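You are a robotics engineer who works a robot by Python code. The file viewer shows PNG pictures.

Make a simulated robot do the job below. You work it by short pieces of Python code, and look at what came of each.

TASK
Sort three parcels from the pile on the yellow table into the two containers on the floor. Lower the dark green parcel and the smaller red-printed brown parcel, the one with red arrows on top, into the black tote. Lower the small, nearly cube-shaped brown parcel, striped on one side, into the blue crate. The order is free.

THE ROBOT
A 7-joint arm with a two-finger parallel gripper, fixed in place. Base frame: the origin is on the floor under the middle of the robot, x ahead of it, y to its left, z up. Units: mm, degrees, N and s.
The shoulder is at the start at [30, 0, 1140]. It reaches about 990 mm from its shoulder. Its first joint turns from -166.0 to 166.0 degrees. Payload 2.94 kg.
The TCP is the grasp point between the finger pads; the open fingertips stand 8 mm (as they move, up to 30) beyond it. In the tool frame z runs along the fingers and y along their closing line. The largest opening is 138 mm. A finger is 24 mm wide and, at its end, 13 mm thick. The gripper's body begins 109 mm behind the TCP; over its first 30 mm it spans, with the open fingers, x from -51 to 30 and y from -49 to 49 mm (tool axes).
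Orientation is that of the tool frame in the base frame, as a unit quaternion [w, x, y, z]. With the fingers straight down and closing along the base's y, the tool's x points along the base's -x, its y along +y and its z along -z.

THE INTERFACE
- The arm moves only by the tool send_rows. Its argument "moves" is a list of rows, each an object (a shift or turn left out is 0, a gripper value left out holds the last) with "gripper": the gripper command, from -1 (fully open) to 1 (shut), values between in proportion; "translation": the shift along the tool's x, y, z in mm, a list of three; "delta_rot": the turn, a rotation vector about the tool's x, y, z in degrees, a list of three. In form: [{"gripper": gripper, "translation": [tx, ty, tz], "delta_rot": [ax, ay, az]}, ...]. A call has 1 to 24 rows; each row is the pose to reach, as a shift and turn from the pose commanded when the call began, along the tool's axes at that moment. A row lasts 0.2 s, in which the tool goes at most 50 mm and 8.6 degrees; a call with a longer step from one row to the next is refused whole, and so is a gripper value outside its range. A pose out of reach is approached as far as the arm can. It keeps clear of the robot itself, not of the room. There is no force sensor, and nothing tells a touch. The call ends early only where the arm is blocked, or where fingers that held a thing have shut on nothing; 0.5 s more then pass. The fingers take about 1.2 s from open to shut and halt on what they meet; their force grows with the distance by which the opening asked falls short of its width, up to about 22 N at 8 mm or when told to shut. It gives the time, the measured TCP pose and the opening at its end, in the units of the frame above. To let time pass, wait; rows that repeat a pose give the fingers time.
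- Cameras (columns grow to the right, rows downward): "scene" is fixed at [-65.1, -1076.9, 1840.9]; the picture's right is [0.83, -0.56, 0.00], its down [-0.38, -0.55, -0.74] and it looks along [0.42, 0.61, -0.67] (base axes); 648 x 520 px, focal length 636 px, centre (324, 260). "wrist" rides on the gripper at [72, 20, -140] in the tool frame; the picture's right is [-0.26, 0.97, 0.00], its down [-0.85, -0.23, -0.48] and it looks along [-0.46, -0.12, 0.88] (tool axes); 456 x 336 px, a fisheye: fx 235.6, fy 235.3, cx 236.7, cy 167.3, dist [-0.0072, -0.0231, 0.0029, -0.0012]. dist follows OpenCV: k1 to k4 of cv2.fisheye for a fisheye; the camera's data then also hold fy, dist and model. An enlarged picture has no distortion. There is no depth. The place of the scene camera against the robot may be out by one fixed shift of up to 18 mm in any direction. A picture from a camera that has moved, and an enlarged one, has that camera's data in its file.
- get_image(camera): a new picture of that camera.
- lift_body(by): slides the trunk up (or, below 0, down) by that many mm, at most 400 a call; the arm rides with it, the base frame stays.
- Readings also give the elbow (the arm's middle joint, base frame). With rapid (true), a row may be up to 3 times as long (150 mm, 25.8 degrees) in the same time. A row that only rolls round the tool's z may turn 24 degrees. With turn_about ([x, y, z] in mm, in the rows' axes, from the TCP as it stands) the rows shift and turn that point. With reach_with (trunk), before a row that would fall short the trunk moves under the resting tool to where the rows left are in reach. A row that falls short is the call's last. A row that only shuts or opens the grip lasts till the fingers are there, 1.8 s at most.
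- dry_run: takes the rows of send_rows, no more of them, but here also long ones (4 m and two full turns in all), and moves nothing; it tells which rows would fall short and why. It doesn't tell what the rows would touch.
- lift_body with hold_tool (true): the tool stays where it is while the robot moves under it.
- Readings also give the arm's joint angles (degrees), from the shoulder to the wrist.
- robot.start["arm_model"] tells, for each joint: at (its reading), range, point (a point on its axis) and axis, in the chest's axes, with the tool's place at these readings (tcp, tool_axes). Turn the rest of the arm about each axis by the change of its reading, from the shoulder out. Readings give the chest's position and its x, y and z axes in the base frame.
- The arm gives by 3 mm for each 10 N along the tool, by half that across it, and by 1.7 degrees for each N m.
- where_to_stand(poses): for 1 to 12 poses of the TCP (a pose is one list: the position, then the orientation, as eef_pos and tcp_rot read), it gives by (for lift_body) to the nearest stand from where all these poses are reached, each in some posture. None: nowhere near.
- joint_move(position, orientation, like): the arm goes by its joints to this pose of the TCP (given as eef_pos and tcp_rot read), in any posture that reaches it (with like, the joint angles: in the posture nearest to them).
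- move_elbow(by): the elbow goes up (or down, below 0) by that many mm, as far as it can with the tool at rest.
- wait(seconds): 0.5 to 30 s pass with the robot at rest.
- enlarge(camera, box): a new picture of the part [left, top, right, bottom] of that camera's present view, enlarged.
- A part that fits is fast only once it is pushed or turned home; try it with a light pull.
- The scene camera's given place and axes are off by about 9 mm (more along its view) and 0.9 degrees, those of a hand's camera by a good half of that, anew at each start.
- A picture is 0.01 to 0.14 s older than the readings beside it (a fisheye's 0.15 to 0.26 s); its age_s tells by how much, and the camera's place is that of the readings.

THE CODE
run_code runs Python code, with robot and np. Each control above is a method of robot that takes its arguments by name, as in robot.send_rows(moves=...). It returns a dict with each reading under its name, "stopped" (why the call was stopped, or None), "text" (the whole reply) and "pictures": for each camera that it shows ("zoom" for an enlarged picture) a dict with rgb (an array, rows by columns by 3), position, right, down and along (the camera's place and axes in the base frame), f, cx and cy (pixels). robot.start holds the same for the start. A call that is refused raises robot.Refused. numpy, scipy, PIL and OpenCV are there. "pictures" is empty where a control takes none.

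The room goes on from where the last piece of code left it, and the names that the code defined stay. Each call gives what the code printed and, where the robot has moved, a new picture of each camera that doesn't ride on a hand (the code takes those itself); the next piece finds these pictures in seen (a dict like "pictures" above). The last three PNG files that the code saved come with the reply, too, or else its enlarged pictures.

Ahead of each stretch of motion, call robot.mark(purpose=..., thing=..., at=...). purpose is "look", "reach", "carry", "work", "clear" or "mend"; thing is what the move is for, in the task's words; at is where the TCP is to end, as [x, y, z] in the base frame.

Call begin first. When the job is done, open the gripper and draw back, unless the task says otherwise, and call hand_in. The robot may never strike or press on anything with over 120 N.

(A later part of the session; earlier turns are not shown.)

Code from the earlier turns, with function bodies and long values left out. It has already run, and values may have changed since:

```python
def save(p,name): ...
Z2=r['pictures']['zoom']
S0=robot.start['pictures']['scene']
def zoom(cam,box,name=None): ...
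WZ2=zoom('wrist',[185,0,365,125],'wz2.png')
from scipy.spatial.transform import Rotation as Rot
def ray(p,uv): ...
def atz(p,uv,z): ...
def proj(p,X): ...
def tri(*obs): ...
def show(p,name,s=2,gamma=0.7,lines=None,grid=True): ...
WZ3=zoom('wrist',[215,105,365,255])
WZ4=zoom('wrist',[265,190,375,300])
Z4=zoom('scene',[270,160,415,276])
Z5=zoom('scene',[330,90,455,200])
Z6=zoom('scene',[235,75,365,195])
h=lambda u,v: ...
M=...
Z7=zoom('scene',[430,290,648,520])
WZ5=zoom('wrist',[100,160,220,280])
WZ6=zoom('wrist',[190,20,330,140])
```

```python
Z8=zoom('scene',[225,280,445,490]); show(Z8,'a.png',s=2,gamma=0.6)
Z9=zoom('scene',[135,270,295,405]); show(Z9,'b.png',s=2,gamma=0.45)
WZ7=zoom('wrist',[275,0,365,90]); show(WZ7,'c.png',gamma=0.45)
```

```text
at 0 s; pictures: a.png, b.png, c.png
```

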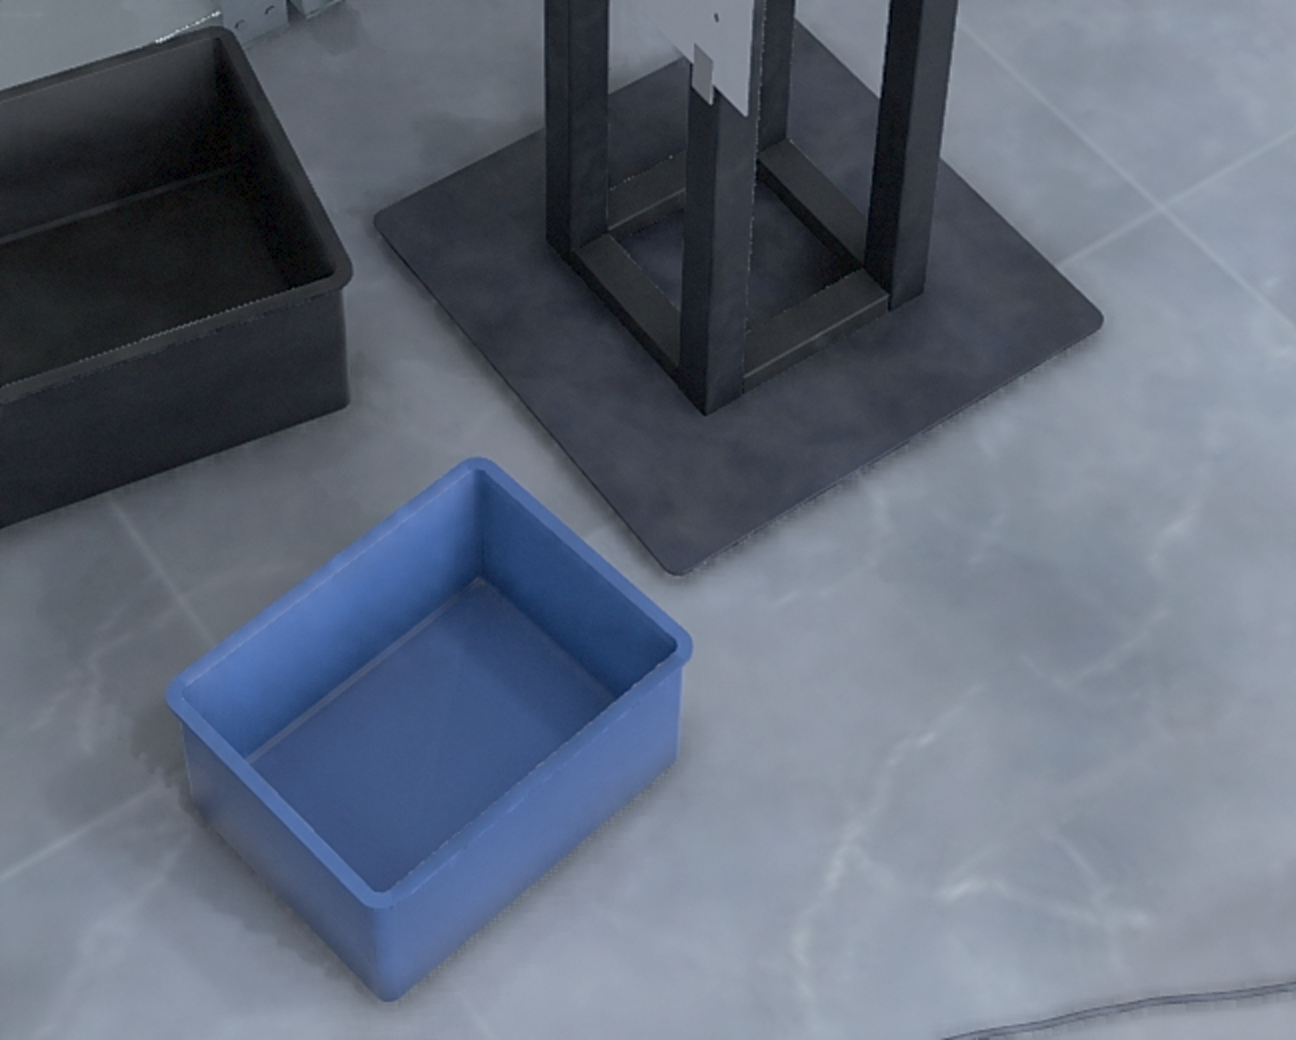

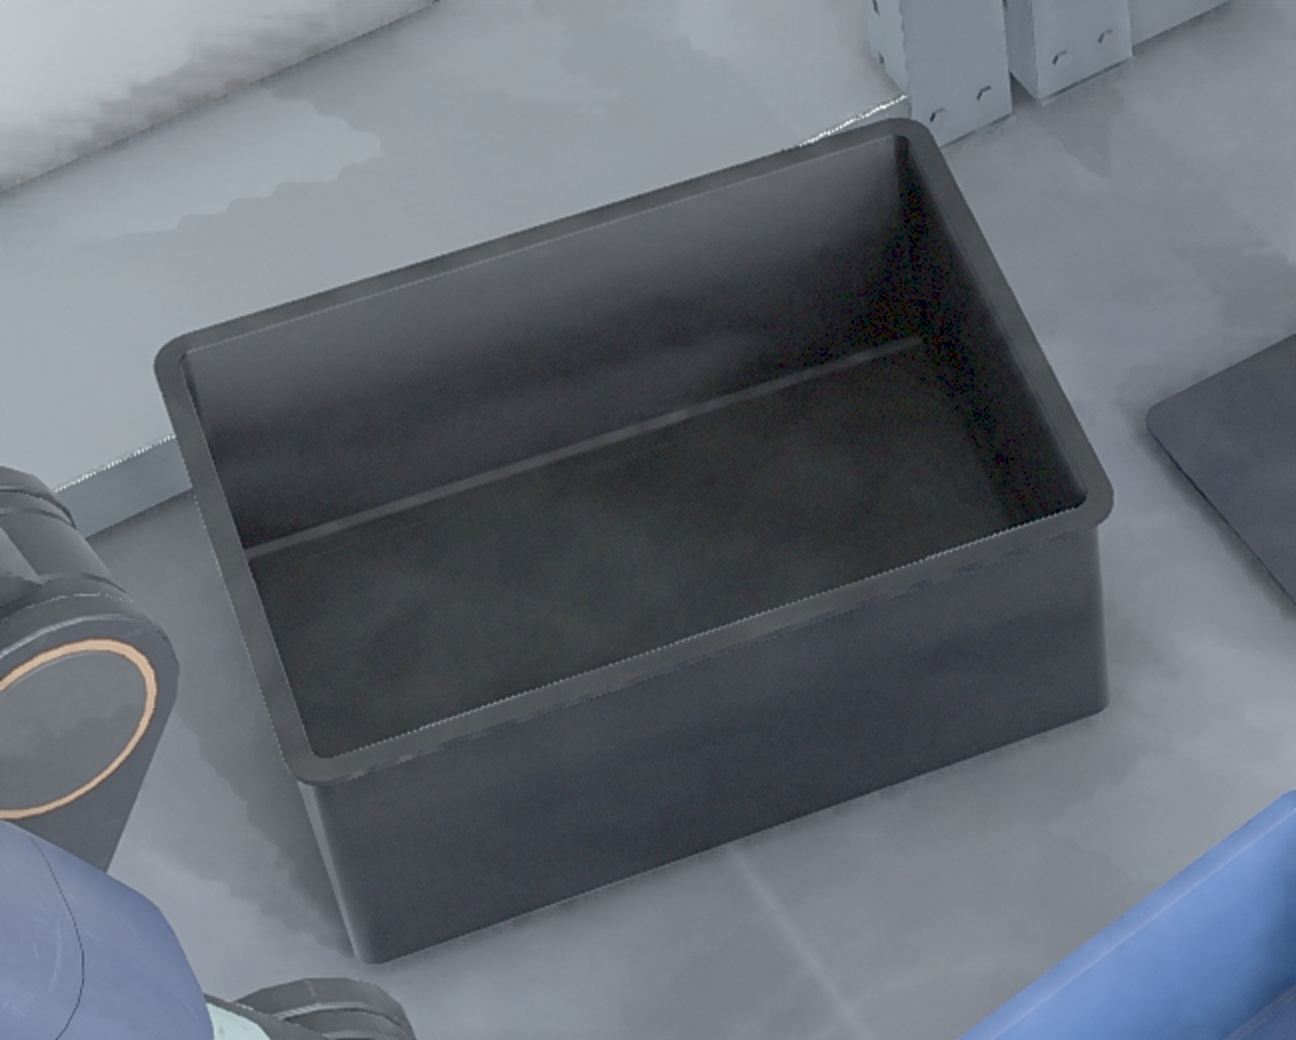

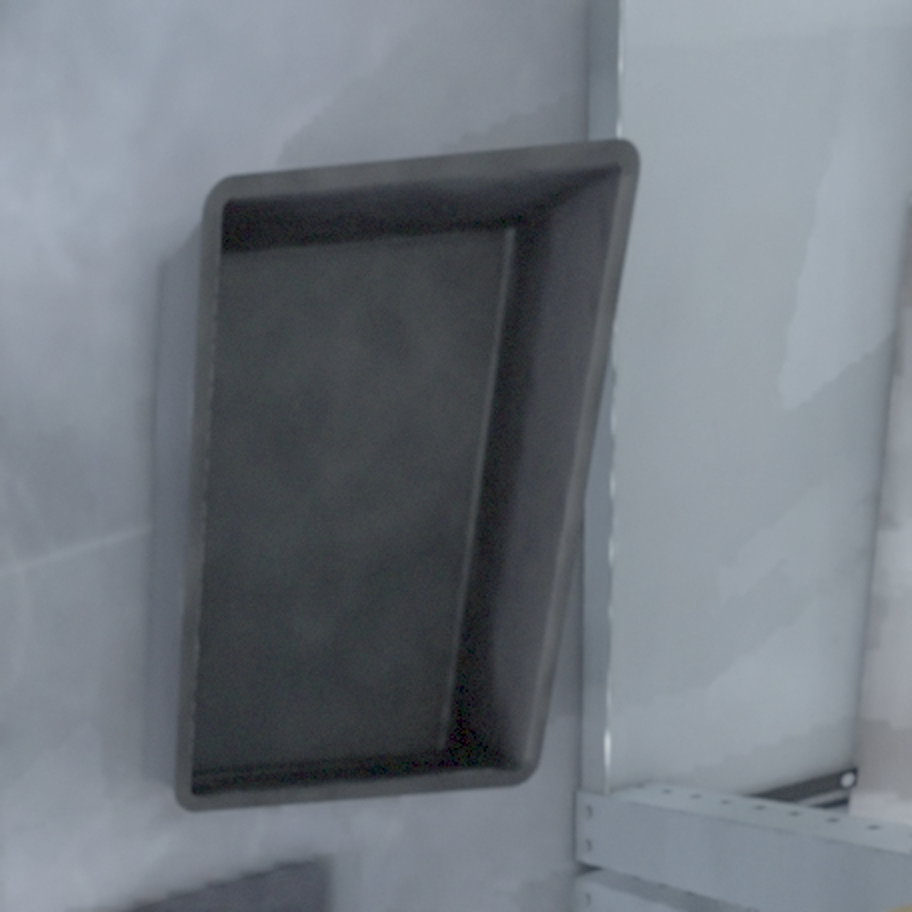

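```python
from scipy.optimize import least_squares
def Rq(q): return Rot.from_quat([q[1],q[2],q[3],q[0]]).as_matrix()
def qR(R):
    q=Rot.from_matrix(R).as_quat(); return [q[3],q[0],q[1],q[2]]
def is_scene(p): return np.linalg.norm(np.array(p['position'])-S0['position'])<1
def corr(p,th):
    t=th[:6] if is_scene(p) else th[6:12]
    A=np.stack([p['right'],p['down'],p['along']],1)
    B=A@Rot.from_rotvec(np.radians(t[3:])).as_matrix()
    q=dict(p); q['position']=np.array(p['position'])+A@t[:3]; q['right'],q['down'],q['along']=B.T
    return q
for k in ['b1','b2','b3','b4','t1','t2','t3','t4','foot1','foot2','red_c1','red_c2']: M.pop(k,None)
M={k:list(v) for k,v in M.items()}
M.update({
'f1':[(Z8,h(848,850)),(WZ6,h(133,690))],
'f2':[(Z8,h(955,890)),(WZ6,h(80,738))],
'f3':[(Z8,h(1135,918)),(WZ6,h(33,828))],
'p1':[(Z7,h(909,886)),(WZ5,h(568,158))],
'p2':[(Z7,h(1270,600)),(WZ5,h(693,426))],
'tc1':[(Z7,h(1074,197)),(WZ5,h(275,683))],
'tc2':[(Z7,h(1062,218)),(WZ5,h(290,654))],
'leg':[(Z8,h(706,414)),(WZ6,h(472,722))],
'p3':[(Z8,h(680,573)),(WZ6,h(356,653))],
'p4':[(Z8,h(374,220)),(WZ6,h(763,543))],
'b1':[(Z8,h(184,693)),(WZ6,h(303,216))],
'b2':[(Z8,h(476,471)),(WZ6,h(416,529))],
'b3':[(Z8,h(678,645)),(WZ6,h(219,622))],
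'b4':[(Z8,h(381,893)),(WZ6,h(84,328))],
't1':[(Z9,h(322,757)),(WZ7,h(226,201))],
't2':[(Z9,h(185,354)),(WZ7,h(622,164))],
't3':[(Z9,h(902,135)),(WZ7,h(523,767))],
't4':[(Z9,h(1086,500)),(WZ7,h(193,793))],
's1':[(Z9,h(938,115)),(WZ7,h(590,811))],
's2':[(Z9,h(984,93)),(WZ7,h(590,845))],
'pad1':[(Z6,h(243,473)),(WZ3,h(652,122))],
'pad2':[(Z6,h(327,443)),(WZ3,h(663,293))],
'pad3':[(WZ5,h(409,80))],
'pad4':[(WZ5,h(495,240))],
})
# constraints: functions of dict of points
CON=[]
for k in ['f1','f2','f3']: CON.append(lambda P,k=k:[P[k][2]/2])
for k in ['p1','p2','p3','p4','leg']: CON.append(lambda P,k=k:[(P[k][2]-7)/3])
def same(ks,ax,s): CON.append(lambda P:list((np.array([P[k][ax] for k in ks])-np.mean([P[k][ax] for k in ks]))/s))
same(['b1','b2','b3','b4'],2,1); same(['t1','t2','t3','t4'],2,1); same(['lab1','lab2','lab3','lab4'],2,1.5)
same(['pad1','pad2','pad3','pad4'],2,0.4);same(['pad1','pad3'],0,0.3);same(['pad2','pad4'],0,0.3);same(['pad1','pad2'],1,0.3);same(['pad3','pad4'],1,0.3)
CON.append(lambda P:list((np.mean([P['pad%d'%i] for i in (1,2,3,4)],0)-[503.7,-85.7,1106.3])/[0.5,0.5,1.5])+[(P['pad1'][1]-P['pad3'][1]-139)/1.5])
def BA(verbose=True):
    ks=list(M)
    X0=[]
    for k in ks:
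        if len(M[k])>1: X0.append(tri(*M[k])[0])
        else:
            o,d=ray(*M[k][0]); X0.append(o+d*180)
    def res(x,detail=False):
        th=x[:12]; P=dict(zip(ks,x[12:].reshape(-1,3))); r=list(th/np.array([10,10,12,.7,.7,.7,3.5,3.5,4,.4,.4,.4])); C={};D={}
        for k in ks:
            for p,uv in M[k]:
                if id(p) not in C: C[id(p)]=corr(p,th)
                e=(proj(C[id(p)],P[k])[0]-uv); D.setdefault(k,[]).append(e.round(1))
                r+=list(e/(2.5 if k[0]=='f' or k.startswith('pad') else 1.0))
        for c in CON: r+=c(P)
        return D if detail else np.array(r)
    s=least_squares(res,np.r_[np.zeros(12),np.ravel(X0)],loss='soft_l1',f_scale=2,x_scale='jac')
    P=dict(zip(ks,s.x[12:].reshape(-1,3)))
    sd=np.sqrt(np.diag(np.linalg.inv(s.jac.T@s.jac)))
    print('th',s.x[:12],'sd',sd[:12],'cost',s.cost)
    if verbose:
        D=res(s.x,True)
        for i,k in enumerate(ks): print(k,P[k].round(1),sd[12+3*i:15+3*i].round(1),*D[k])
    return s.x[:12],P
TH,P=BA()
```

```text
th [-0.19 -3.22  2.53 -1.23  0.45  0.43 -0.3  -0.35  5.05  0.05  0.21 -0.06] sd [5.38 5.65 5.06 0.23 0.22 0.21 0.97 1.02 1.93 0.22 0.24 0.2 ] cost 14.064443764314062
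lab1 [680.7 -72.5 800.9] [1.9 1.6 2. ] [-0.2  0.1] [-0.   0.4]
lab2 [ 674.  -146.6  801.2] [1.9 1.6 1.9] [-0.  0.] [0. 0.]
lab3 [ 808.8 -157.4  801.4] [2.2 1.9 2. ] [ 0.1 -0. ] [ 0.1 -0.2]
lab4 [815.2 -84.1 801. ] [2.3 2.  2.1] [ 0.3 -0.4] [-0.2 -0.8]
arr1 [705.7  45.  800.1] [2.1 1.9 2.3] [-0.  0.] [0. 0.]
arr2 [706.1  27.3 799.5] [2.1 1.8 2.3] [ 0. -0.] [-0. -0.]
bar1 [667.2  52.7 799. ] [2.  1.8 2.3] [ 0.5 -0.3] [-0.  -0.9]
bar2 [668.   18.1 800.8] [1.9 1.7 2.2] [-0.1  0.1] [0.  0.2]
cube1 [869.5  29.9 928.7] [2.2 1.9 2.4] [-0.3  0.9] [0.4 1. ]
cube2 [1007.    29.   930.9] [2.6 2.3 2.7] [ 0.  -0.2] [-0.1 -0.1]
gs1 [771.6 144.9 911.1] [2.3 2.2 2.6] [-0.4  0.6] [0.2 0.7]
gs2 [786.8 143.8 912.9] [2.4 2.2 2.6] [ 0.1 -0.2] [-0.1 -0.2]
under [912.4 -68.3 817.6] [2.4 2.2 2.3] [ 0.2 -0.3] [-0.1 -0.5]
f1 [ 680.  -299.8   -0.6] [5.8 5.5 2. ] [ 0.9 -2.7] [-3.  -2.4]
f2 [ 716.  -363.3   -0.1] [5.7 5.2 2. ] [ 0.4 -0.7] [-0.6 -0.9]
f3 [ 796.1 -443.9   -0.1] [6.  5.3 2. ] [-0.1 -0.2] [-0.4  0.2]
p1 [1070.7 -722.9    5.8] [6.5 5.5 2.6] [ 0.1 -0.3] [-0.4 -0.2]
p2 [1459.6 -729.     8.8] [8.  6.4 2.8] [0.1 0.5] [0.7 0. ]
tc1 [ 997.4 -660.6  714.4] [3.7 3.5 2.7] [ 0.3 -0.4] [-0.1 -0.6]
tc2 [ 996.9 -659.6  696.2] [3.8 3.5 2.7] [-0.1  0.1] [0.  0.2]
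leg [804.4  25.4   8.4] [5.2 4.9 2.7] [-0.1  0.6] [0.6 0.4]
p3 [708.9 -72.4   7.1] [5.  4.6 2.6] [-0.6  0.2] [-0.   0.9]
p4 [707.8 321.8   6.5] [5.1 5.3 2.8] [ 0.1 -0.2] [-0.2 -0.2]
b1 [352.8 -33.1 128.3] [4.1 3.7 3.2] [ 0.6 -0.2] [-0.  -0.7]
b2 [594.4   2.8 128.7] [4.5 4.  3.2] [0.  0.7] [0.7 0.2]
b3 [ 625.  -181.4  128.4] [4.7 3.9 3.1] [-0.7  0.1] [-0.2  0.9]
b4 [ 380.4 -219.   128.3] [4.3 3.7 3.1] [ 0.1 -0.2] [-0.2 -0.2]
t1 [258.3 253.4 150.5] [4.  3.6 3.7] [-0.8 -0.1] [-0.4  0.8]
t2 [305.3 498.3 150.8] [4.3 4.3 3.8] [-0.4  0.4] [0.3 0.6]
t3 [646.6 431.8 150.5] [4.8 4.6 3.8] [ 0.2 -0.2] [-0.2 -0.4]
t4 [599.9 187.7 150.4] [4.5 3.8 3.7] [-0.  -0.4] [-0.5 -0.2]
s1 [720.7 542.8  27.4] [5.8 6.5 6.9] [ 0.3 -0. ] [ 0.1 -0.5]
s2 [748.7 543.3  27. ] [5.9 6.6 7. ] [ 0.4 -0.1] [ 0.1 -0.7]
pad1 [ 491.8  -15.7 1106.9] [0.6 0.8 1.5] [ 0.4 -0.3] [-0.3 -0.4]
pad2 [ 515.5  -15.7 1106.8] [0.6 0.9 1.5] [-0.5  0.1] [-0.3  0.8]
pad3 [ 491.8 -155.7 1106.9] [0.6 0.8 1.5] [0.3 0.2]
pad4 [ 515.6 -155.7 1106.9] [0.6 0.9 1.5] [ 0.3 -0.6]
at 0 s; pictures: none, as the robot has not moved
```

```python
C=lambda p:corr(p,TH)
def pts(p,l,z): return np.array([atz(C(p),h(*uv),z) for uv in l])
def rect(X):
    c=X.mean(0); e=[X[(i+1)%4]-X[i] for i in range(4)]
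    print(X.round(0).tolist(),'c',c.round(1),'len',[round(np.linalg.norm(v),1) for v in e],'ang',[round(np.degrees(np.arctan2(v[1],v[0])),1) for v in e])
def zbelow(p,uv,xy):
    o,d=ray(C(p),h(*uv)); t=((np.array(xy[:2])-o[:2])@d[:2])/(d[:2]@d[:2]); return o+t*d
red=pts(Z4,[(402,560),(714,412),(372,140),(85,270)],799); rect(red)
print(pts(WZ3,[(296,236),(352,467),(650,145),(730,378)],799))
print('red bottom',zbelow(Z4,(88,478),red[3]))
gr=pts(Z6,[(745,540),(1052,420),(640,115),(345,222)],911); rect(gr)
print('gr bottom',zbelow(Z6,(748,845),gr[0]),zbelow(Z6,(372,525),gr[3]))
print(pts(WZ4,[(755,325)],911))
cu=pts(Z5,[(605,530),(992,377),(722,205),(354,350)],928); rect(cu)
rect(pts(WZ4,[(265,470),(298,702),(608,655),(610,415)],928))
print('cube bottom',zbelow(Z5,(590,845),cu[0]))
print('label box');rect(pts(Z4,[(522,778),(1230,522),(1078,372),(388,612)],800))
print('under cube');print(pts(Z5,[(600,965),(950,805),(190,640)],817))
print('under green');print(pts(Z6,[(160,618),(540,950),(840,815)],797))
for z in (900,915,930):
  print(z,'behind cube',pts(Z5,[(1085,410),(712,180),(1030,45)],z).round().tolist(),'back left',pts(Z5,[(605,180),(1018,25)],z).round().tolist())
print('bottoms',pts(Z5,[(1050,668),(178,215)],800), pts(WZ4,[(592,357)],800))
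print('table',pts(Z6,[(95,803)],715),pts(Z4,[(605,972)],715))
print(tri((C(Z5),h(605,180)),(C(WZ4),h(725,595))),tri((C(Z5),h(712,180)),(C(WZ4),h(692,632))))
```

```text
[[630.0, -43.0, 799.0], [743.0, -40.0, 799.0], [736.0, 129.0, 799.0], [628.0, 124.0, 799.0]] c [684.2  42.6 799. ] len [np.float64(113.1), np.float64(169.5), np.float64(108.5), np.float64(167.2)] ang [np.float64(1.6), np.float64(92.1), np.float64(-177.2), np.float64(-89.4)]
[[628.13 -45.35 799.  ]
 [741.49 -42.65 799.  ]
 [626.78  92.6  799.  ]
 [739.17 119.14 799.  ]]
red bottom [625.42 125.6  718.32]
[[747.0, 144.0, 911.0], [866.0, 146.0, 911.0], [867.0, 386.0, 911.0], [746.0, 382.0, 911.0]] c [806.5 264.4 911. ] len [np.float64(119.1), np.float64(240.3), np.float64(121.0), np.float64(237.7)] ang [np.float64(0.8), np.float64(89.7), np.float64(-178.0), np.float64(-89.9)]
gr bottom [746.21 144.4  796.31] [747.97 380.83 793.18]
[[862.82 144.57 911.  ]]
[[871.0, -26.0, 928.0], [1009.0, -28.0, 928.0], [1008.0, 87.0, 928.0], [871.0, 86.0, 928.0]] c [939.7  29.8 928. ] len [np.float64(138.6), np.float64(115.9), np.float64(136.9), np.float64(112.2)] ang [np.float64(-1.0), np.float64(91.0), np.float64(-179.5), np.float64(-89.9)]
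[[870.0, -27.0, 928.0], [1010.0, -31.0, 928.0], [1011.0, 88.0, 928.0], [873.0, 89.0, 928.0]] c [940.6  29.6 928. ] len [np.float64(140.1), np.float64(118.3), np.float64(138.0), np.float64(116.0)] ang [np.float64(-1.3), np.float64(89.6), np.float64(179.7), np.float64(-91.5)]
cube bottom [873.16 -28.02 822.62]
label box
[[604.0, -139.0, 800.0], [833.0, -166.0, 800.0], [841.0, -87.0, 800.0], [613.0, -61.0, 800.0]] c [ 722.7 -113.3  800. ] len [np.float64(230.9), np.float64(79.2), np.float64(230.0), np.float64(79.0)] ang [np.float64(-6.8), np.float64(83.9), np.float64(173.3), np.float64(-96.7)]
under cube
[[844.99 -67.76 817.  ]
 [975.74 -66.77 817.  ]
 [845.44 126.49 817.  ]]
under green
[[655.68 367.21 797.  ]
 [660.25 134.55 797.  ]
 [779.5  140.18 797.  ]]
900 behind cube [[1052.0, -25.0, 900.0], [1047.0, 136.0, 900.0], [1182.0, 142.0, 900.0]] back left [[1021.0, 155.0, 900.0], [1188.0, 154.0, 900.0]]
915 behind cube [[1035.0, -42.0, 915.0], [1030.0, 117.0, 915.0], [1162.0, 123.0, 915.0]] back left [[1003.0, 135.0, 915.0], [1168.0, 134.0, 915.0]]
930 behind cube [[1017.0, -58.0, 930.0], [1012.0, 98.0, 930.0], [1143.0, 104.0, 930.0]] back left [[986.0, 116.0, 930.0], [1148.0, 115.0, 930.0]]
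bottoms [[1064.5   -14.56  800.  ]
 [1004.58  349.36  800.  ]] [[1005.05  142.22  800.  ]]
table [[635.24 391.63 715.  ]] [[ 629.98 -143.3   715.  ]]
(array([1005.3,  137.2,  914.5]), [1.0, 1.0]) (array([1042.6,  130.9,  905.2]), [1.0, 1.0])
at 0 s; pictures: none, as the robot has not moved
```

```python
def frame(ks):
    X=np.array([P[k] for k in ks]); return X
T=frame(['t1','t2','t3','t4']); Tc=T.mean(0); d=(T[2]-T[1])+(T[3]-T[0]); Ta=np.degrees(np.arctan2(d[1],d[0])); print(Tc,Ta)
B=frame(['b1','b2','b3','b4']); Bc=B.mean(0); d=(B[1]-B[0])+(B[2]-B[3]); Ba=np.degrees(np.arctan2(d[1],d[0])); print(Bc,Ba)
Rz=lambda a:Rot.from_euler('z',a,degrees=True).as_matrix()
tl=lambda X:((np.array(X)-[Tc[0],Tc[1],0])@Rz(Ta)).round(1)
bl=lambda X:((np.array(X)-[Bc[0],Bc[1],0])@Rz(Ba)).round(1)
print(tl(T))
for z in (3,6,10):
    print(z,tl(pts(WZ7,[(511,229),(442,750)],z)).tolist(),tl(pts(Z9,[(247,553),(920,342)],z)).tolist())
print('outer bottom',tl(pts(Z9,[(385,962),(1100,712),(730,841)],0)).tolist())
print('rim inner far',tl(pts(Z9,[(300,317),(560,237),(800,162)],150.5)).tolist(),'near',tl(pts(Z9,[(450,718),(700,635),(1000,535)],150.5)).tolist())
print('rim outer far',tl(pts(Z9,[(300,298),(560,218),(780,151)],150.5)).tolist())
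print(bl(B)); print(bl(pts(WZ6,[(107,327),(303,229),(410,514),(228,596)],5)).tolist(),bl(pts(Z8,[(483,580)],5)))
R0=np.diag([-1.,1,-1])
def ori(yaw,tilt=(0,0,0)): return Rot.from_rotvec(np.radians(tilt)).as_matrix()@Rz(yaw)@R0
def pose(p,R): return [float(v) for v in list(p)+qR(R)]
for n,p,R in [('green',[806,264,875],ori(90)),('green-',[806,264,875],ori(-90)),('red',[684,42,765],ori(90)),('cube',[940,30,890],ori(0)),('cubeup',[940,30,1000],ori(0)),('blue',[488,-108,75],ori(9)),('totefar',[540,326,50],ori(79)),('totenear',[370,360,50],ori(79)),('totefar',[540,326,80],ori(79))]:
    print(n,robot.where_to_stand(poses=[pose(p,R)])['text'])
```

```text
[452.53 342.82 150.53] -10.95626844658264
[ 488.15 -107.68  128.42] 8.600666171454888
[[-173.6 -124.7  150.5]
 [-174.1  124.7  150.8]
 [ 173.6  124.3  150.5]
 [ 174.2 -124.3  150.4]]
3 [[-175.2, 122.2, 3.0], [171.2, 124.3, 3.0]] [[-170.4, 127.7, 3.0], [169.9, 124.1, 3.0]]
6 [[-174.6, 120.9, 6.0], [170.9, 123.0, 6.0]] [[-170.6, 125.0, 6.0], [169.2, 121.5, 6.0]]
10 [[-173.8, 119.2, 10.0], [170.6, 121.3, 10.0]] [[-170.7, 121.5, 10.0], [168.3, 118.0, 10.0]]
outer bottom [[-170.0, -126.3, 0.0], [171.2, -126.3, 0.0], [-9.1, -126.1, 0.0]]
rim inner far [[-119.9, 126.4, 150.5], [4.3, 126.3, 150.5], [122.8, 126.9, 150.5]] near [[-117.9, -127.1, 150.5], [-6.5, -127.6, 150.5], [131.9, -128.0, 150.5]]
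rim outer far [[-117.0, 138.1, 150.5], [7.7, 138.1, 150.5], [116.3, 137.8, 150.5]]
[[-122.7   94.   128.3]
 [ 121.6   93.4  128.7]
 [ 124.3  -93.4  128.4]
 [-123.2  -94.   128.3]]
[[-123.8, -90.8, 5.0], [-121.6, 94.9, 5.0], [124.8, 96.8, 5.0], [123.2, -89.6, 5.0]] [[122.7  92.4   5. ]]
green by: None
green- by: None
red by: -100.0
cube by: None
cubeup by: None
blue by: None
totefar by: None
totenear by: None
totefar by: None
at 0 s; pictures: scene
```

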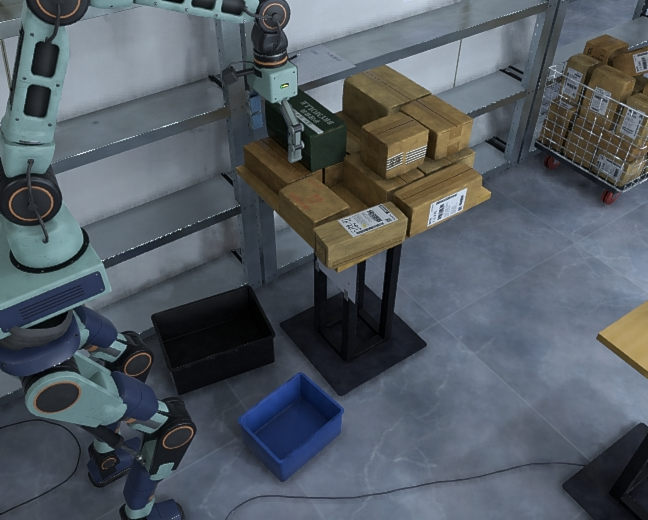

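```python
AM=robot.start['arm_model']
cur=dict(p=np.array(robot.start['eef_pos'],float),R=Rq(robot.start['tcp_rot']))
def row(p,R,g=None,base=None):
    b=base or cur
    d=dict(translation=[float(v) for v in b['R'].T@(np.array(p,float)-b['p'])],delta_rot=[float(v) for v in np.degrees(Rot.from_matrix(b['R'].T@R).as_rotvec())])
    if g is not None: d['gripper']=float(g)
    return d
for n,p,R in [('green',[806,264,875],ori(90)),('cube',[940,30,890],ori(0)),('blue',[488,-108,75],ori(9)),('totenear',[370,360,50],ori(79))]:
    print(n,robot.dry_run(moves=[row(p,R)])['text'])
for z in (400,300,250,200,150,120,100,75):
    print(z,[robot.where_to_stand(poses=[pose([x,y,z],ori(a))])['text'] for x,y,a in [(488,-108,9),(430,-108,9),(370,360,79),(540,326,79),(450,340,79)]])
```

```text
green would fall short: row 1 (row 1: the arm is stretched; short by 148.0 mm and 26.0 degrees; no clear posture reaches the last pose from here; with reach_with the robot looks for a place from which the rows are in reach)
cube would fall short: row 1 (row 1: the arm is stretched; short by 241.0 mm and 0.0 degrees; no clear posture reaches the last pose from here; with reach_with the robot looks for a place from which the rows are in reach)
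blue would fall short: row 1 (row 1: joint 2 at its end (1 is at the shoulder); short by 283.0 mm and 2.0 degrees; the last pose is in reach with the trunk moved by -350.0 mm; with reach_with the robot looks for a place from which the rows are in reach)
totenear would fall short: row 1 (row 1: joint 2 at its end (1 is at the shoulder); short by 322.0 mm and 22.0 degrees; the last pose is in reach with the trunk moved by -350.0 mm; with reach_with the robot looks for a place from which the rows are in reach)
400 ['by: -200.0', 'by: -100.0', 'by: -200.0', 'by: -300.0', 'by: -300.0']
300 ['by: -300.0', 'by: -200.0', 'by: -300.0', 'by: -300.0', 'by: -300.0']
250 ['by: -300.0', 'by: -300.0', 'by: -300.0', 'by: None', 'by: -300.0']
200 ['by: -300.0', 'by: -300.0', 'by: -300.0', 'by: None', 'by: -300.0']
150 ['by: -300.0', 'by: -300.0', 'by: -300.0', 'by: None', 'by: None']
120 ['by: -300.0', 'by: -300.0', 'by: -300.0', 'by: None', 'by: None']
100 ['by: -300.0', 'by: -300.0', 'by: None', 'by: None', 'by: None']
75 ['by: None', 'by: -300.0', 'by: None', 'by: None', 'by: None']
at 0 s; pictures: scene
```

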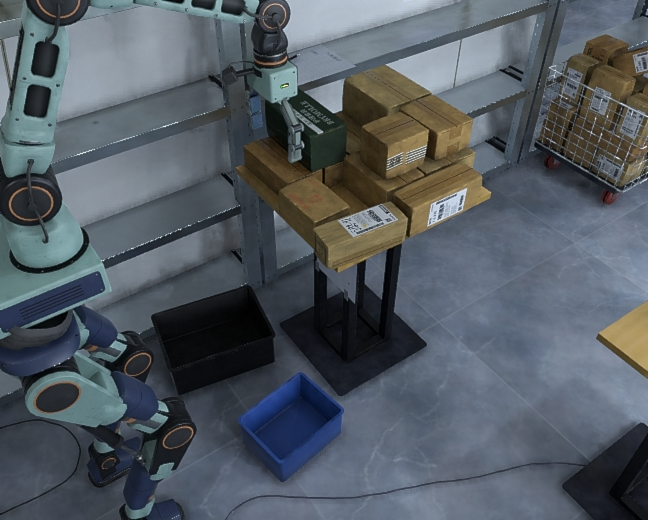

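```python
AX=np.array(AM['axis']);AX/=np.linalg.norm(AX,axis=1)[:,None];PT=np.array(AM['point']);Q0=np.array(AM['at']);RNG=np.array(AM['range'])
def fk(q,cz=1140):
    R=np.eye(3);t=np.array([0,0,cz],float);J=[]
    for i in range(7):
        J.append(R@PT[i]+t)
        Ri=Rot.from_rotvec(AX[i]*np.radians(q[i]-Q0[i])).as_matrix()
        t=t+R@(PT[i]-Ri@PT[i]);R=R@Ri
    return R@np.array(AM['tcp'])+t,R@np.array(AM['tool_axes']).T,J
def ik(p,R,cz=1140,q0=Q0,j3=0):
    def f(q):
        a,b,_=fk(q,cz); return np.r_[a-p,300*Rot.from_matrix(b.T@R).as_rotvec(),0.02*(q[2]-j3)]
    s=least_squares(f,np.clip(q0,RNG[:,0]+.1,RNG[:,1]-.1),bounds=(RNG[:,0],RNG[:,1])); return s.x.round(0),round(np.linalg.norm(s.fun[:6]),1)
for x in (700,720,730,735,740,743,746):
    print(x-30,robot.dry_run(moves=[row([x,0,900-32],ori(0))])['text'],ik([x,0,868],ori(0)))
def gori(yaw,th,rho): # lean th toward +y, then roll rho toward +x
    return Rot.from_euler('y',-rho,degrees=True).as_matrix()@Rot.from_euler('x',th,degrees=True).as_matrix()@ori(yaw)
for yaw in (90,-90):
    R=gori(yaw,30,19);p=np.array([803,258,885]);w=p-272*R[:,2]
    print(yaw,w,np.linalg.norm(w-[30,0,1140]),ik(p,R),robot.dry_run(moves=[row(p,R)])['text'])
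    for rho in (0,19):
        R=Rz(-11)@gori(yaw,30,rho); print(' tote',ik([536,327,100],R,780,q0=np.array([-20,100,0,40,0,40,-yaw])))
    print(' red',ik([684,42,765],ori(yaw)),ik([369,359,55],ori(yaw-11),780,q0=np.array([-20,100,0,40,0,40,-yaw])))
Zg=zoom('scene',[205,0,335,170]); show(Zg,'a.png')
Zl=zoom('scene',[0,200,260,520]); show(Zl,'b.png')
```

```text
670 every row is in reach (array([ 0., 65.,  0., 51., -0., 64.,  0.]), np.float64(0.0))
690 every row is in reach (array([ 0., 70.,  0., 40., -0., 70.,  0.]), np.float64(0.0))
700 every row is in reach (array([ 0., 74.,  0., 33., -0., 73.,  0.]), np.float64(0.0))
705 every row is in reach (array([ 0., 76.,  0., 28., -0., 76.,  0.]), np.float64(0.0))
710 every row is in reach (array([ 0., 79.,  0., 22., -0., 79.,  0.]), np.float64(0.0))
713 every row is in reach (array([ 0., 83.,  0., 14., -0., 83.,  0.]), np.float64(0.0))
716 would fall short: row 1 (row 1: the arm is stretched; short by 4.0 mm and 0.0 degrees; no clear posture reaches the last pose from here; it does with the tool turned by [0.0, -15.0, 0.0] degrees about the base axes; with reach_with the robot looks for a place from which the rows are in reach) (array([ 0., 85.,  0., 11., -0., 84.,  0.]), np.float64(2.0))
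90 [ 726.31  122.   1107.73] 707.6528830845389 (array([ -10.,   80.,    0.,   25.,   33.,   55., -100.]), np.float64(0.0)) every row is in reach
 tote (array([ -22.,  108.,    0.,   45.,   71.,   26., -122.]), np.float64(0.0))
 tote (array([-27., 105.,   0.,  62., -34., -23., -21.]), np.float64(0.0))
 red (array([ -4.,  72.,   0.,  54.,  -0.,  54., -86.]), np.float64(0.0)) (array([-47., 107.,   0.,  51.,  -0.,  22., -32.]), np.float64(0.0))
-90 [ 726.31  122.   1107.73] 707.6528830845389 (array([-10.,  80.,   0.,  25.,  33.,  55.,  80.]), np.float64(0.0)) every row is in reach
 tote (array([-22., 108.,   0.,  45.,  71.,  26.,  58.]), np.float64(0.0))
 tote (array([-27., 105.,   0.,  62., -34., -23., 159.]), np.float64(0.0))
 red (array([-4., 72., -0., 54., -0., 54., 94.]), np.float64(0.0)) (array([-47., 107.,  -0.,  51.,  -0.,  22., 148.]), np.float64(0.0))
at 0 s; pictures: scene, a.png, b.png
```

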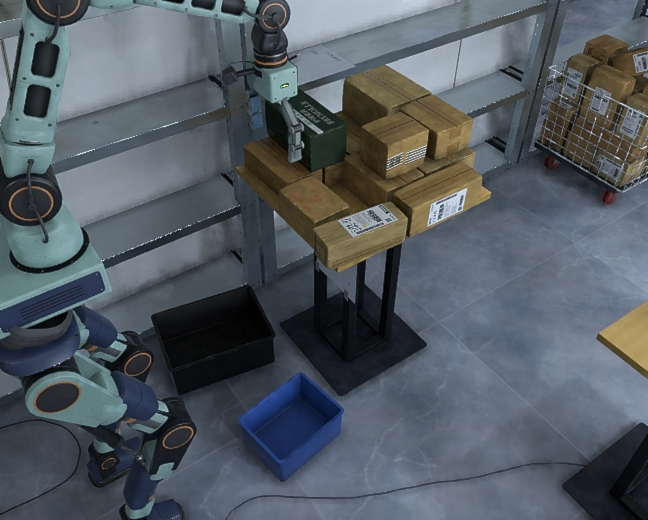

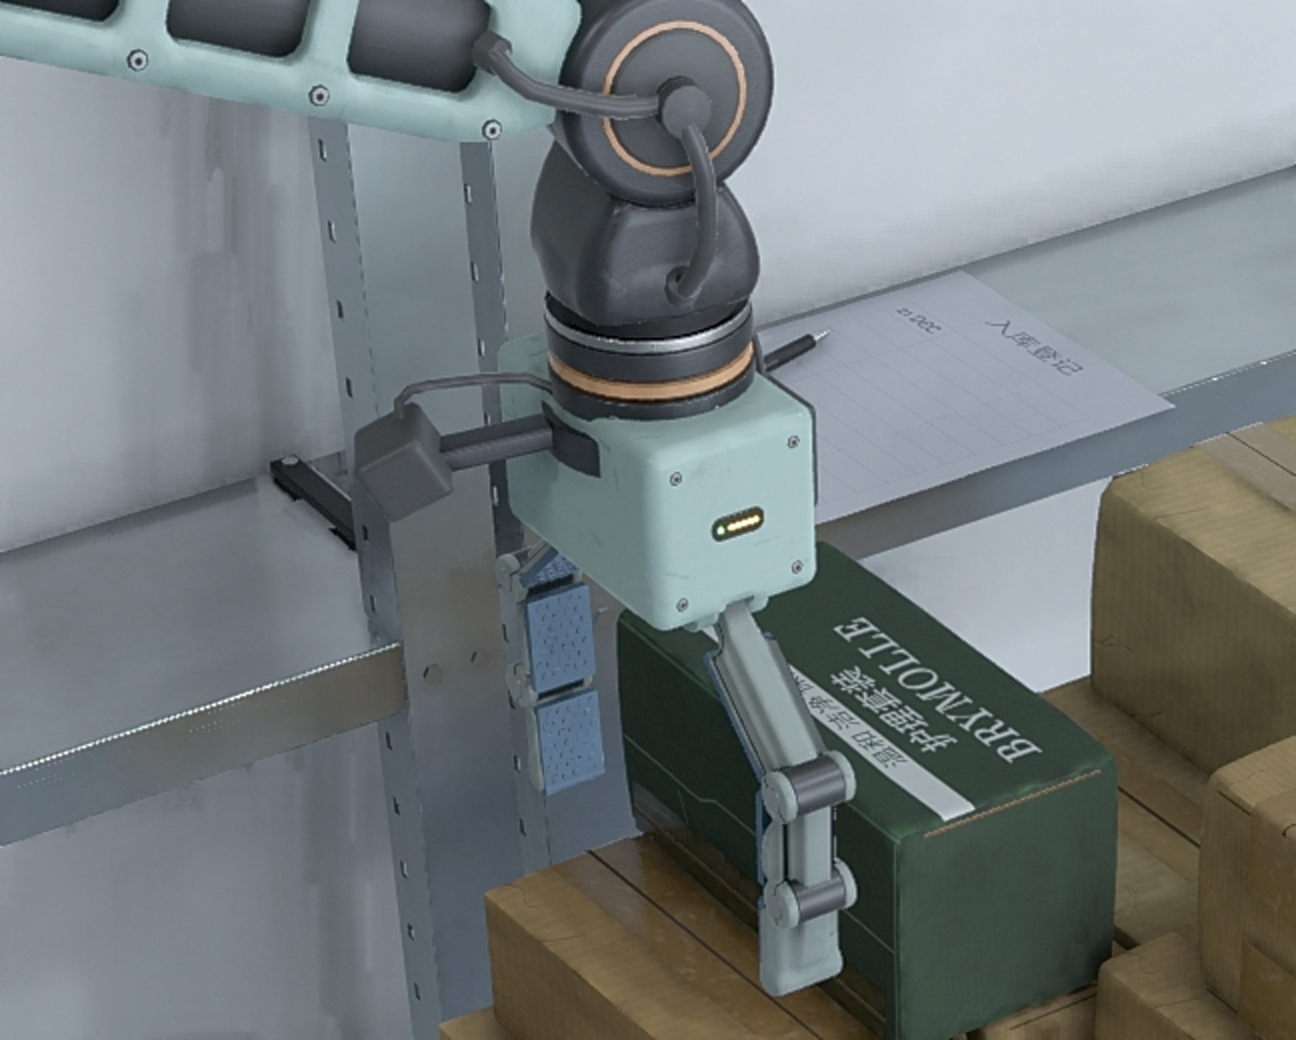

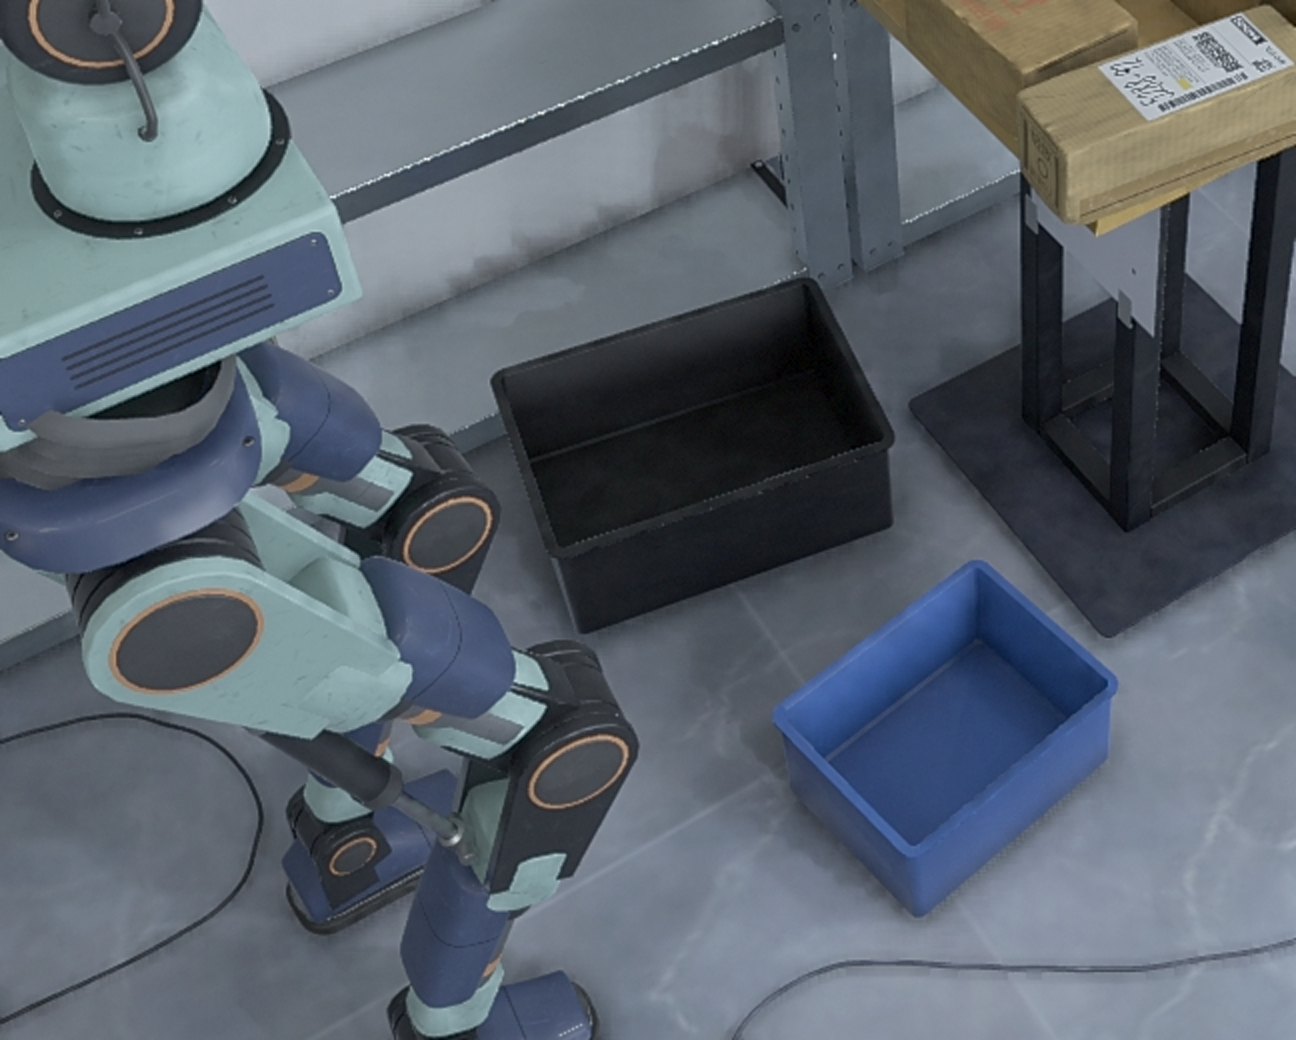

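```python
from scipy.spatial.transform import Slerp
from scipy.ndimage import gaussian_filter1d
LAST=robot.start
def plan(wps,v=45,w=8.0,blend=25,ease=(True,True)):
    ps=[cur['p']]+[np.array(a,float) for a,_ in wps]; Rs=[cur['R']]+[b for _,b in wps]
    seg=[max(np.linalg.norm(ps[i+1]-ps[i]),np.degrees(Rot.from_matrix(Rs[i].T@Rs[i+1]).magnitude())*v/w,1e-3) for i in range(len(wps))]
    s=np.r_[0,np.cumsum(seg)]; n=max(int(s[-1]),20); u=np.linspace(0,s[-1],n)
    X=np.stack([np.interp(u,s,[p[k] for p in ps]) for k in range(3)],1)
    Q=Slerp(s,Rot.from_matrix(Rs))(u).as_quat()
    for i in range(1,n):
        if Q[i]@Q[i-1]<0: Q[i]*=-1
    Y=np.c_[X,Q]
    if len(wps)>1 and blend:
        Y=gaussian_filter1d(np.r_[2*Y[0]-Y[:0:-1],Y,2*Y[-1]-Y[-2::-1]],blend,axis=0)[n-1:2*n-1]
    RR=Rot.from_quat(Y[:,3:])
    c=np.r_[0,np.cumsum(np.maximum(np.linalg.norm(np.diff(Y[:,:3],axis=0),axis=1)/v,np.degrees((RR[:-1].inv()*RR[1:]).magnitude())/w))]
    N=1
    while True:
        st=np.ones(N)
        for i in range(N):
            if ease[0]: st[i]=min(st[i],[.4,.75,1][min(i,2)])
            if ease[1]: st[i]=min(st[i],[.25,.55,.85,1][min(N-1-i,3)])
        if st.sum()>=c[-1]: break
        N+=1
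    t=np.cumsum(st)/st.sum()*c[-1]
    Z=np.stack([np.interp(t,c,Y[:,k]) for k in range(7)],1)
    return [(z[:3],Rot.from_quat(z[3:]).as_matrix()) for z in Z]
def rep(r):
    global LAST
    LAST=r
    e=np.degrees(Rot.from_matrix(Rq(r['tcp_rot'])@cur['R'].T).as_rotvec())
    print('stop',r['stopped'],'t',r['time_s'],'pos',r['eef_pos'],'err',(np.array(r['eef_pos'])-cur['p']).round(1),e.round(2),'open',r['opening'],'q',r['joint angles'],'chest',r['chest position'],r['trunk travel left (down, up)'])
def go(wps,g=None,dry=False,path=None,**kw):
    pl=path or plan(wps,**kw)
    gs=g if isinstance(g,(list,np.ndarray)) else ([g(i,len(pl)) for i in range(len(pl))] if callable(g) else [g]*len(pl))
    rows=[row(p,R,gg) for (p,R),gg in zip(pl,gs)]
    assert len(rows)<=24,len(rows)
    t=robot.dry_run(moves=rows)['text']; print(len(rows),'rows:',t)
    if dry: return pl
    assert t.startswith('every row'),t
    r=robot.send_rows(moves=rows)
    cur['p'],cur['R']=np.array(pl[-1][0],float),pl[-1][1]
    rep(r)
    if r['stopped']: print(r['text']); raise RuntimeError('stopped')
    return r
def grip(g):
    r=robot.send_rows(moves=[dict(gripper=float(g))]); rep(r); return r
def lift(by,**kw):
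    z0=LAST['chest position'][2]
    r=robot.lift_body(by=by,**kw)
    if not kw.get('hold_tool'): cur['p']=cur['p']+[0,0,r['chest position'][2]-z0]
    rep(r); return r
gop=lambda mm:1-2*mm/138
def boxl(c,size,R,col=(255,0,0)):
    import itertools
    V={s:np.array(c)+R@(np.array(s)*np.array(size)/2) for s in itertools.product((-1,1),repeat=3)}
    return [(V[a],V[b],col) for a in V for b in V if a<b and sum(x!=y for x,y in zip(a,b))==1]
def wrist(): return robot.get_image(camera='wrist')['pictures']['wrist']
robot.mark(purpose='reach',thing='smaller red-printed brown parcel',at=[684,42,770])
go([([668,32,930],ori(-76)),([684,42,850],ori(-88.5))])
W1=wrist(); show(C(W1),'a.png',s=3,lines=boxl([684,42,758.5],[112,168,81],Rz(1.5)))
W1z=zoom('wrist',[110,20,370,280]); show(C(W1z),'b.png',lines=boxl([684,42,758.5],[112,168,81],Rz(1.5)))
Z10=zoom('scene',[235,70,385,220]); show(Z10,'c.png',gamma=0.6)
```

```text
14 rows: every row is in reach
stop None t 3.4 pos [685.0, 40.8, 850.5] err [ 1.  -1.2  0.5] [ 0.    0.   -0.04] open 138.0 q [-11.2, 64.3, -16.2, 57.3, 16.7, 60.4, 84.1] chest [0.2, -0.3, 1140.8] [-360.0, 94.0]
at 3 s; pictures: scene, a.png, b.png, c.png
```

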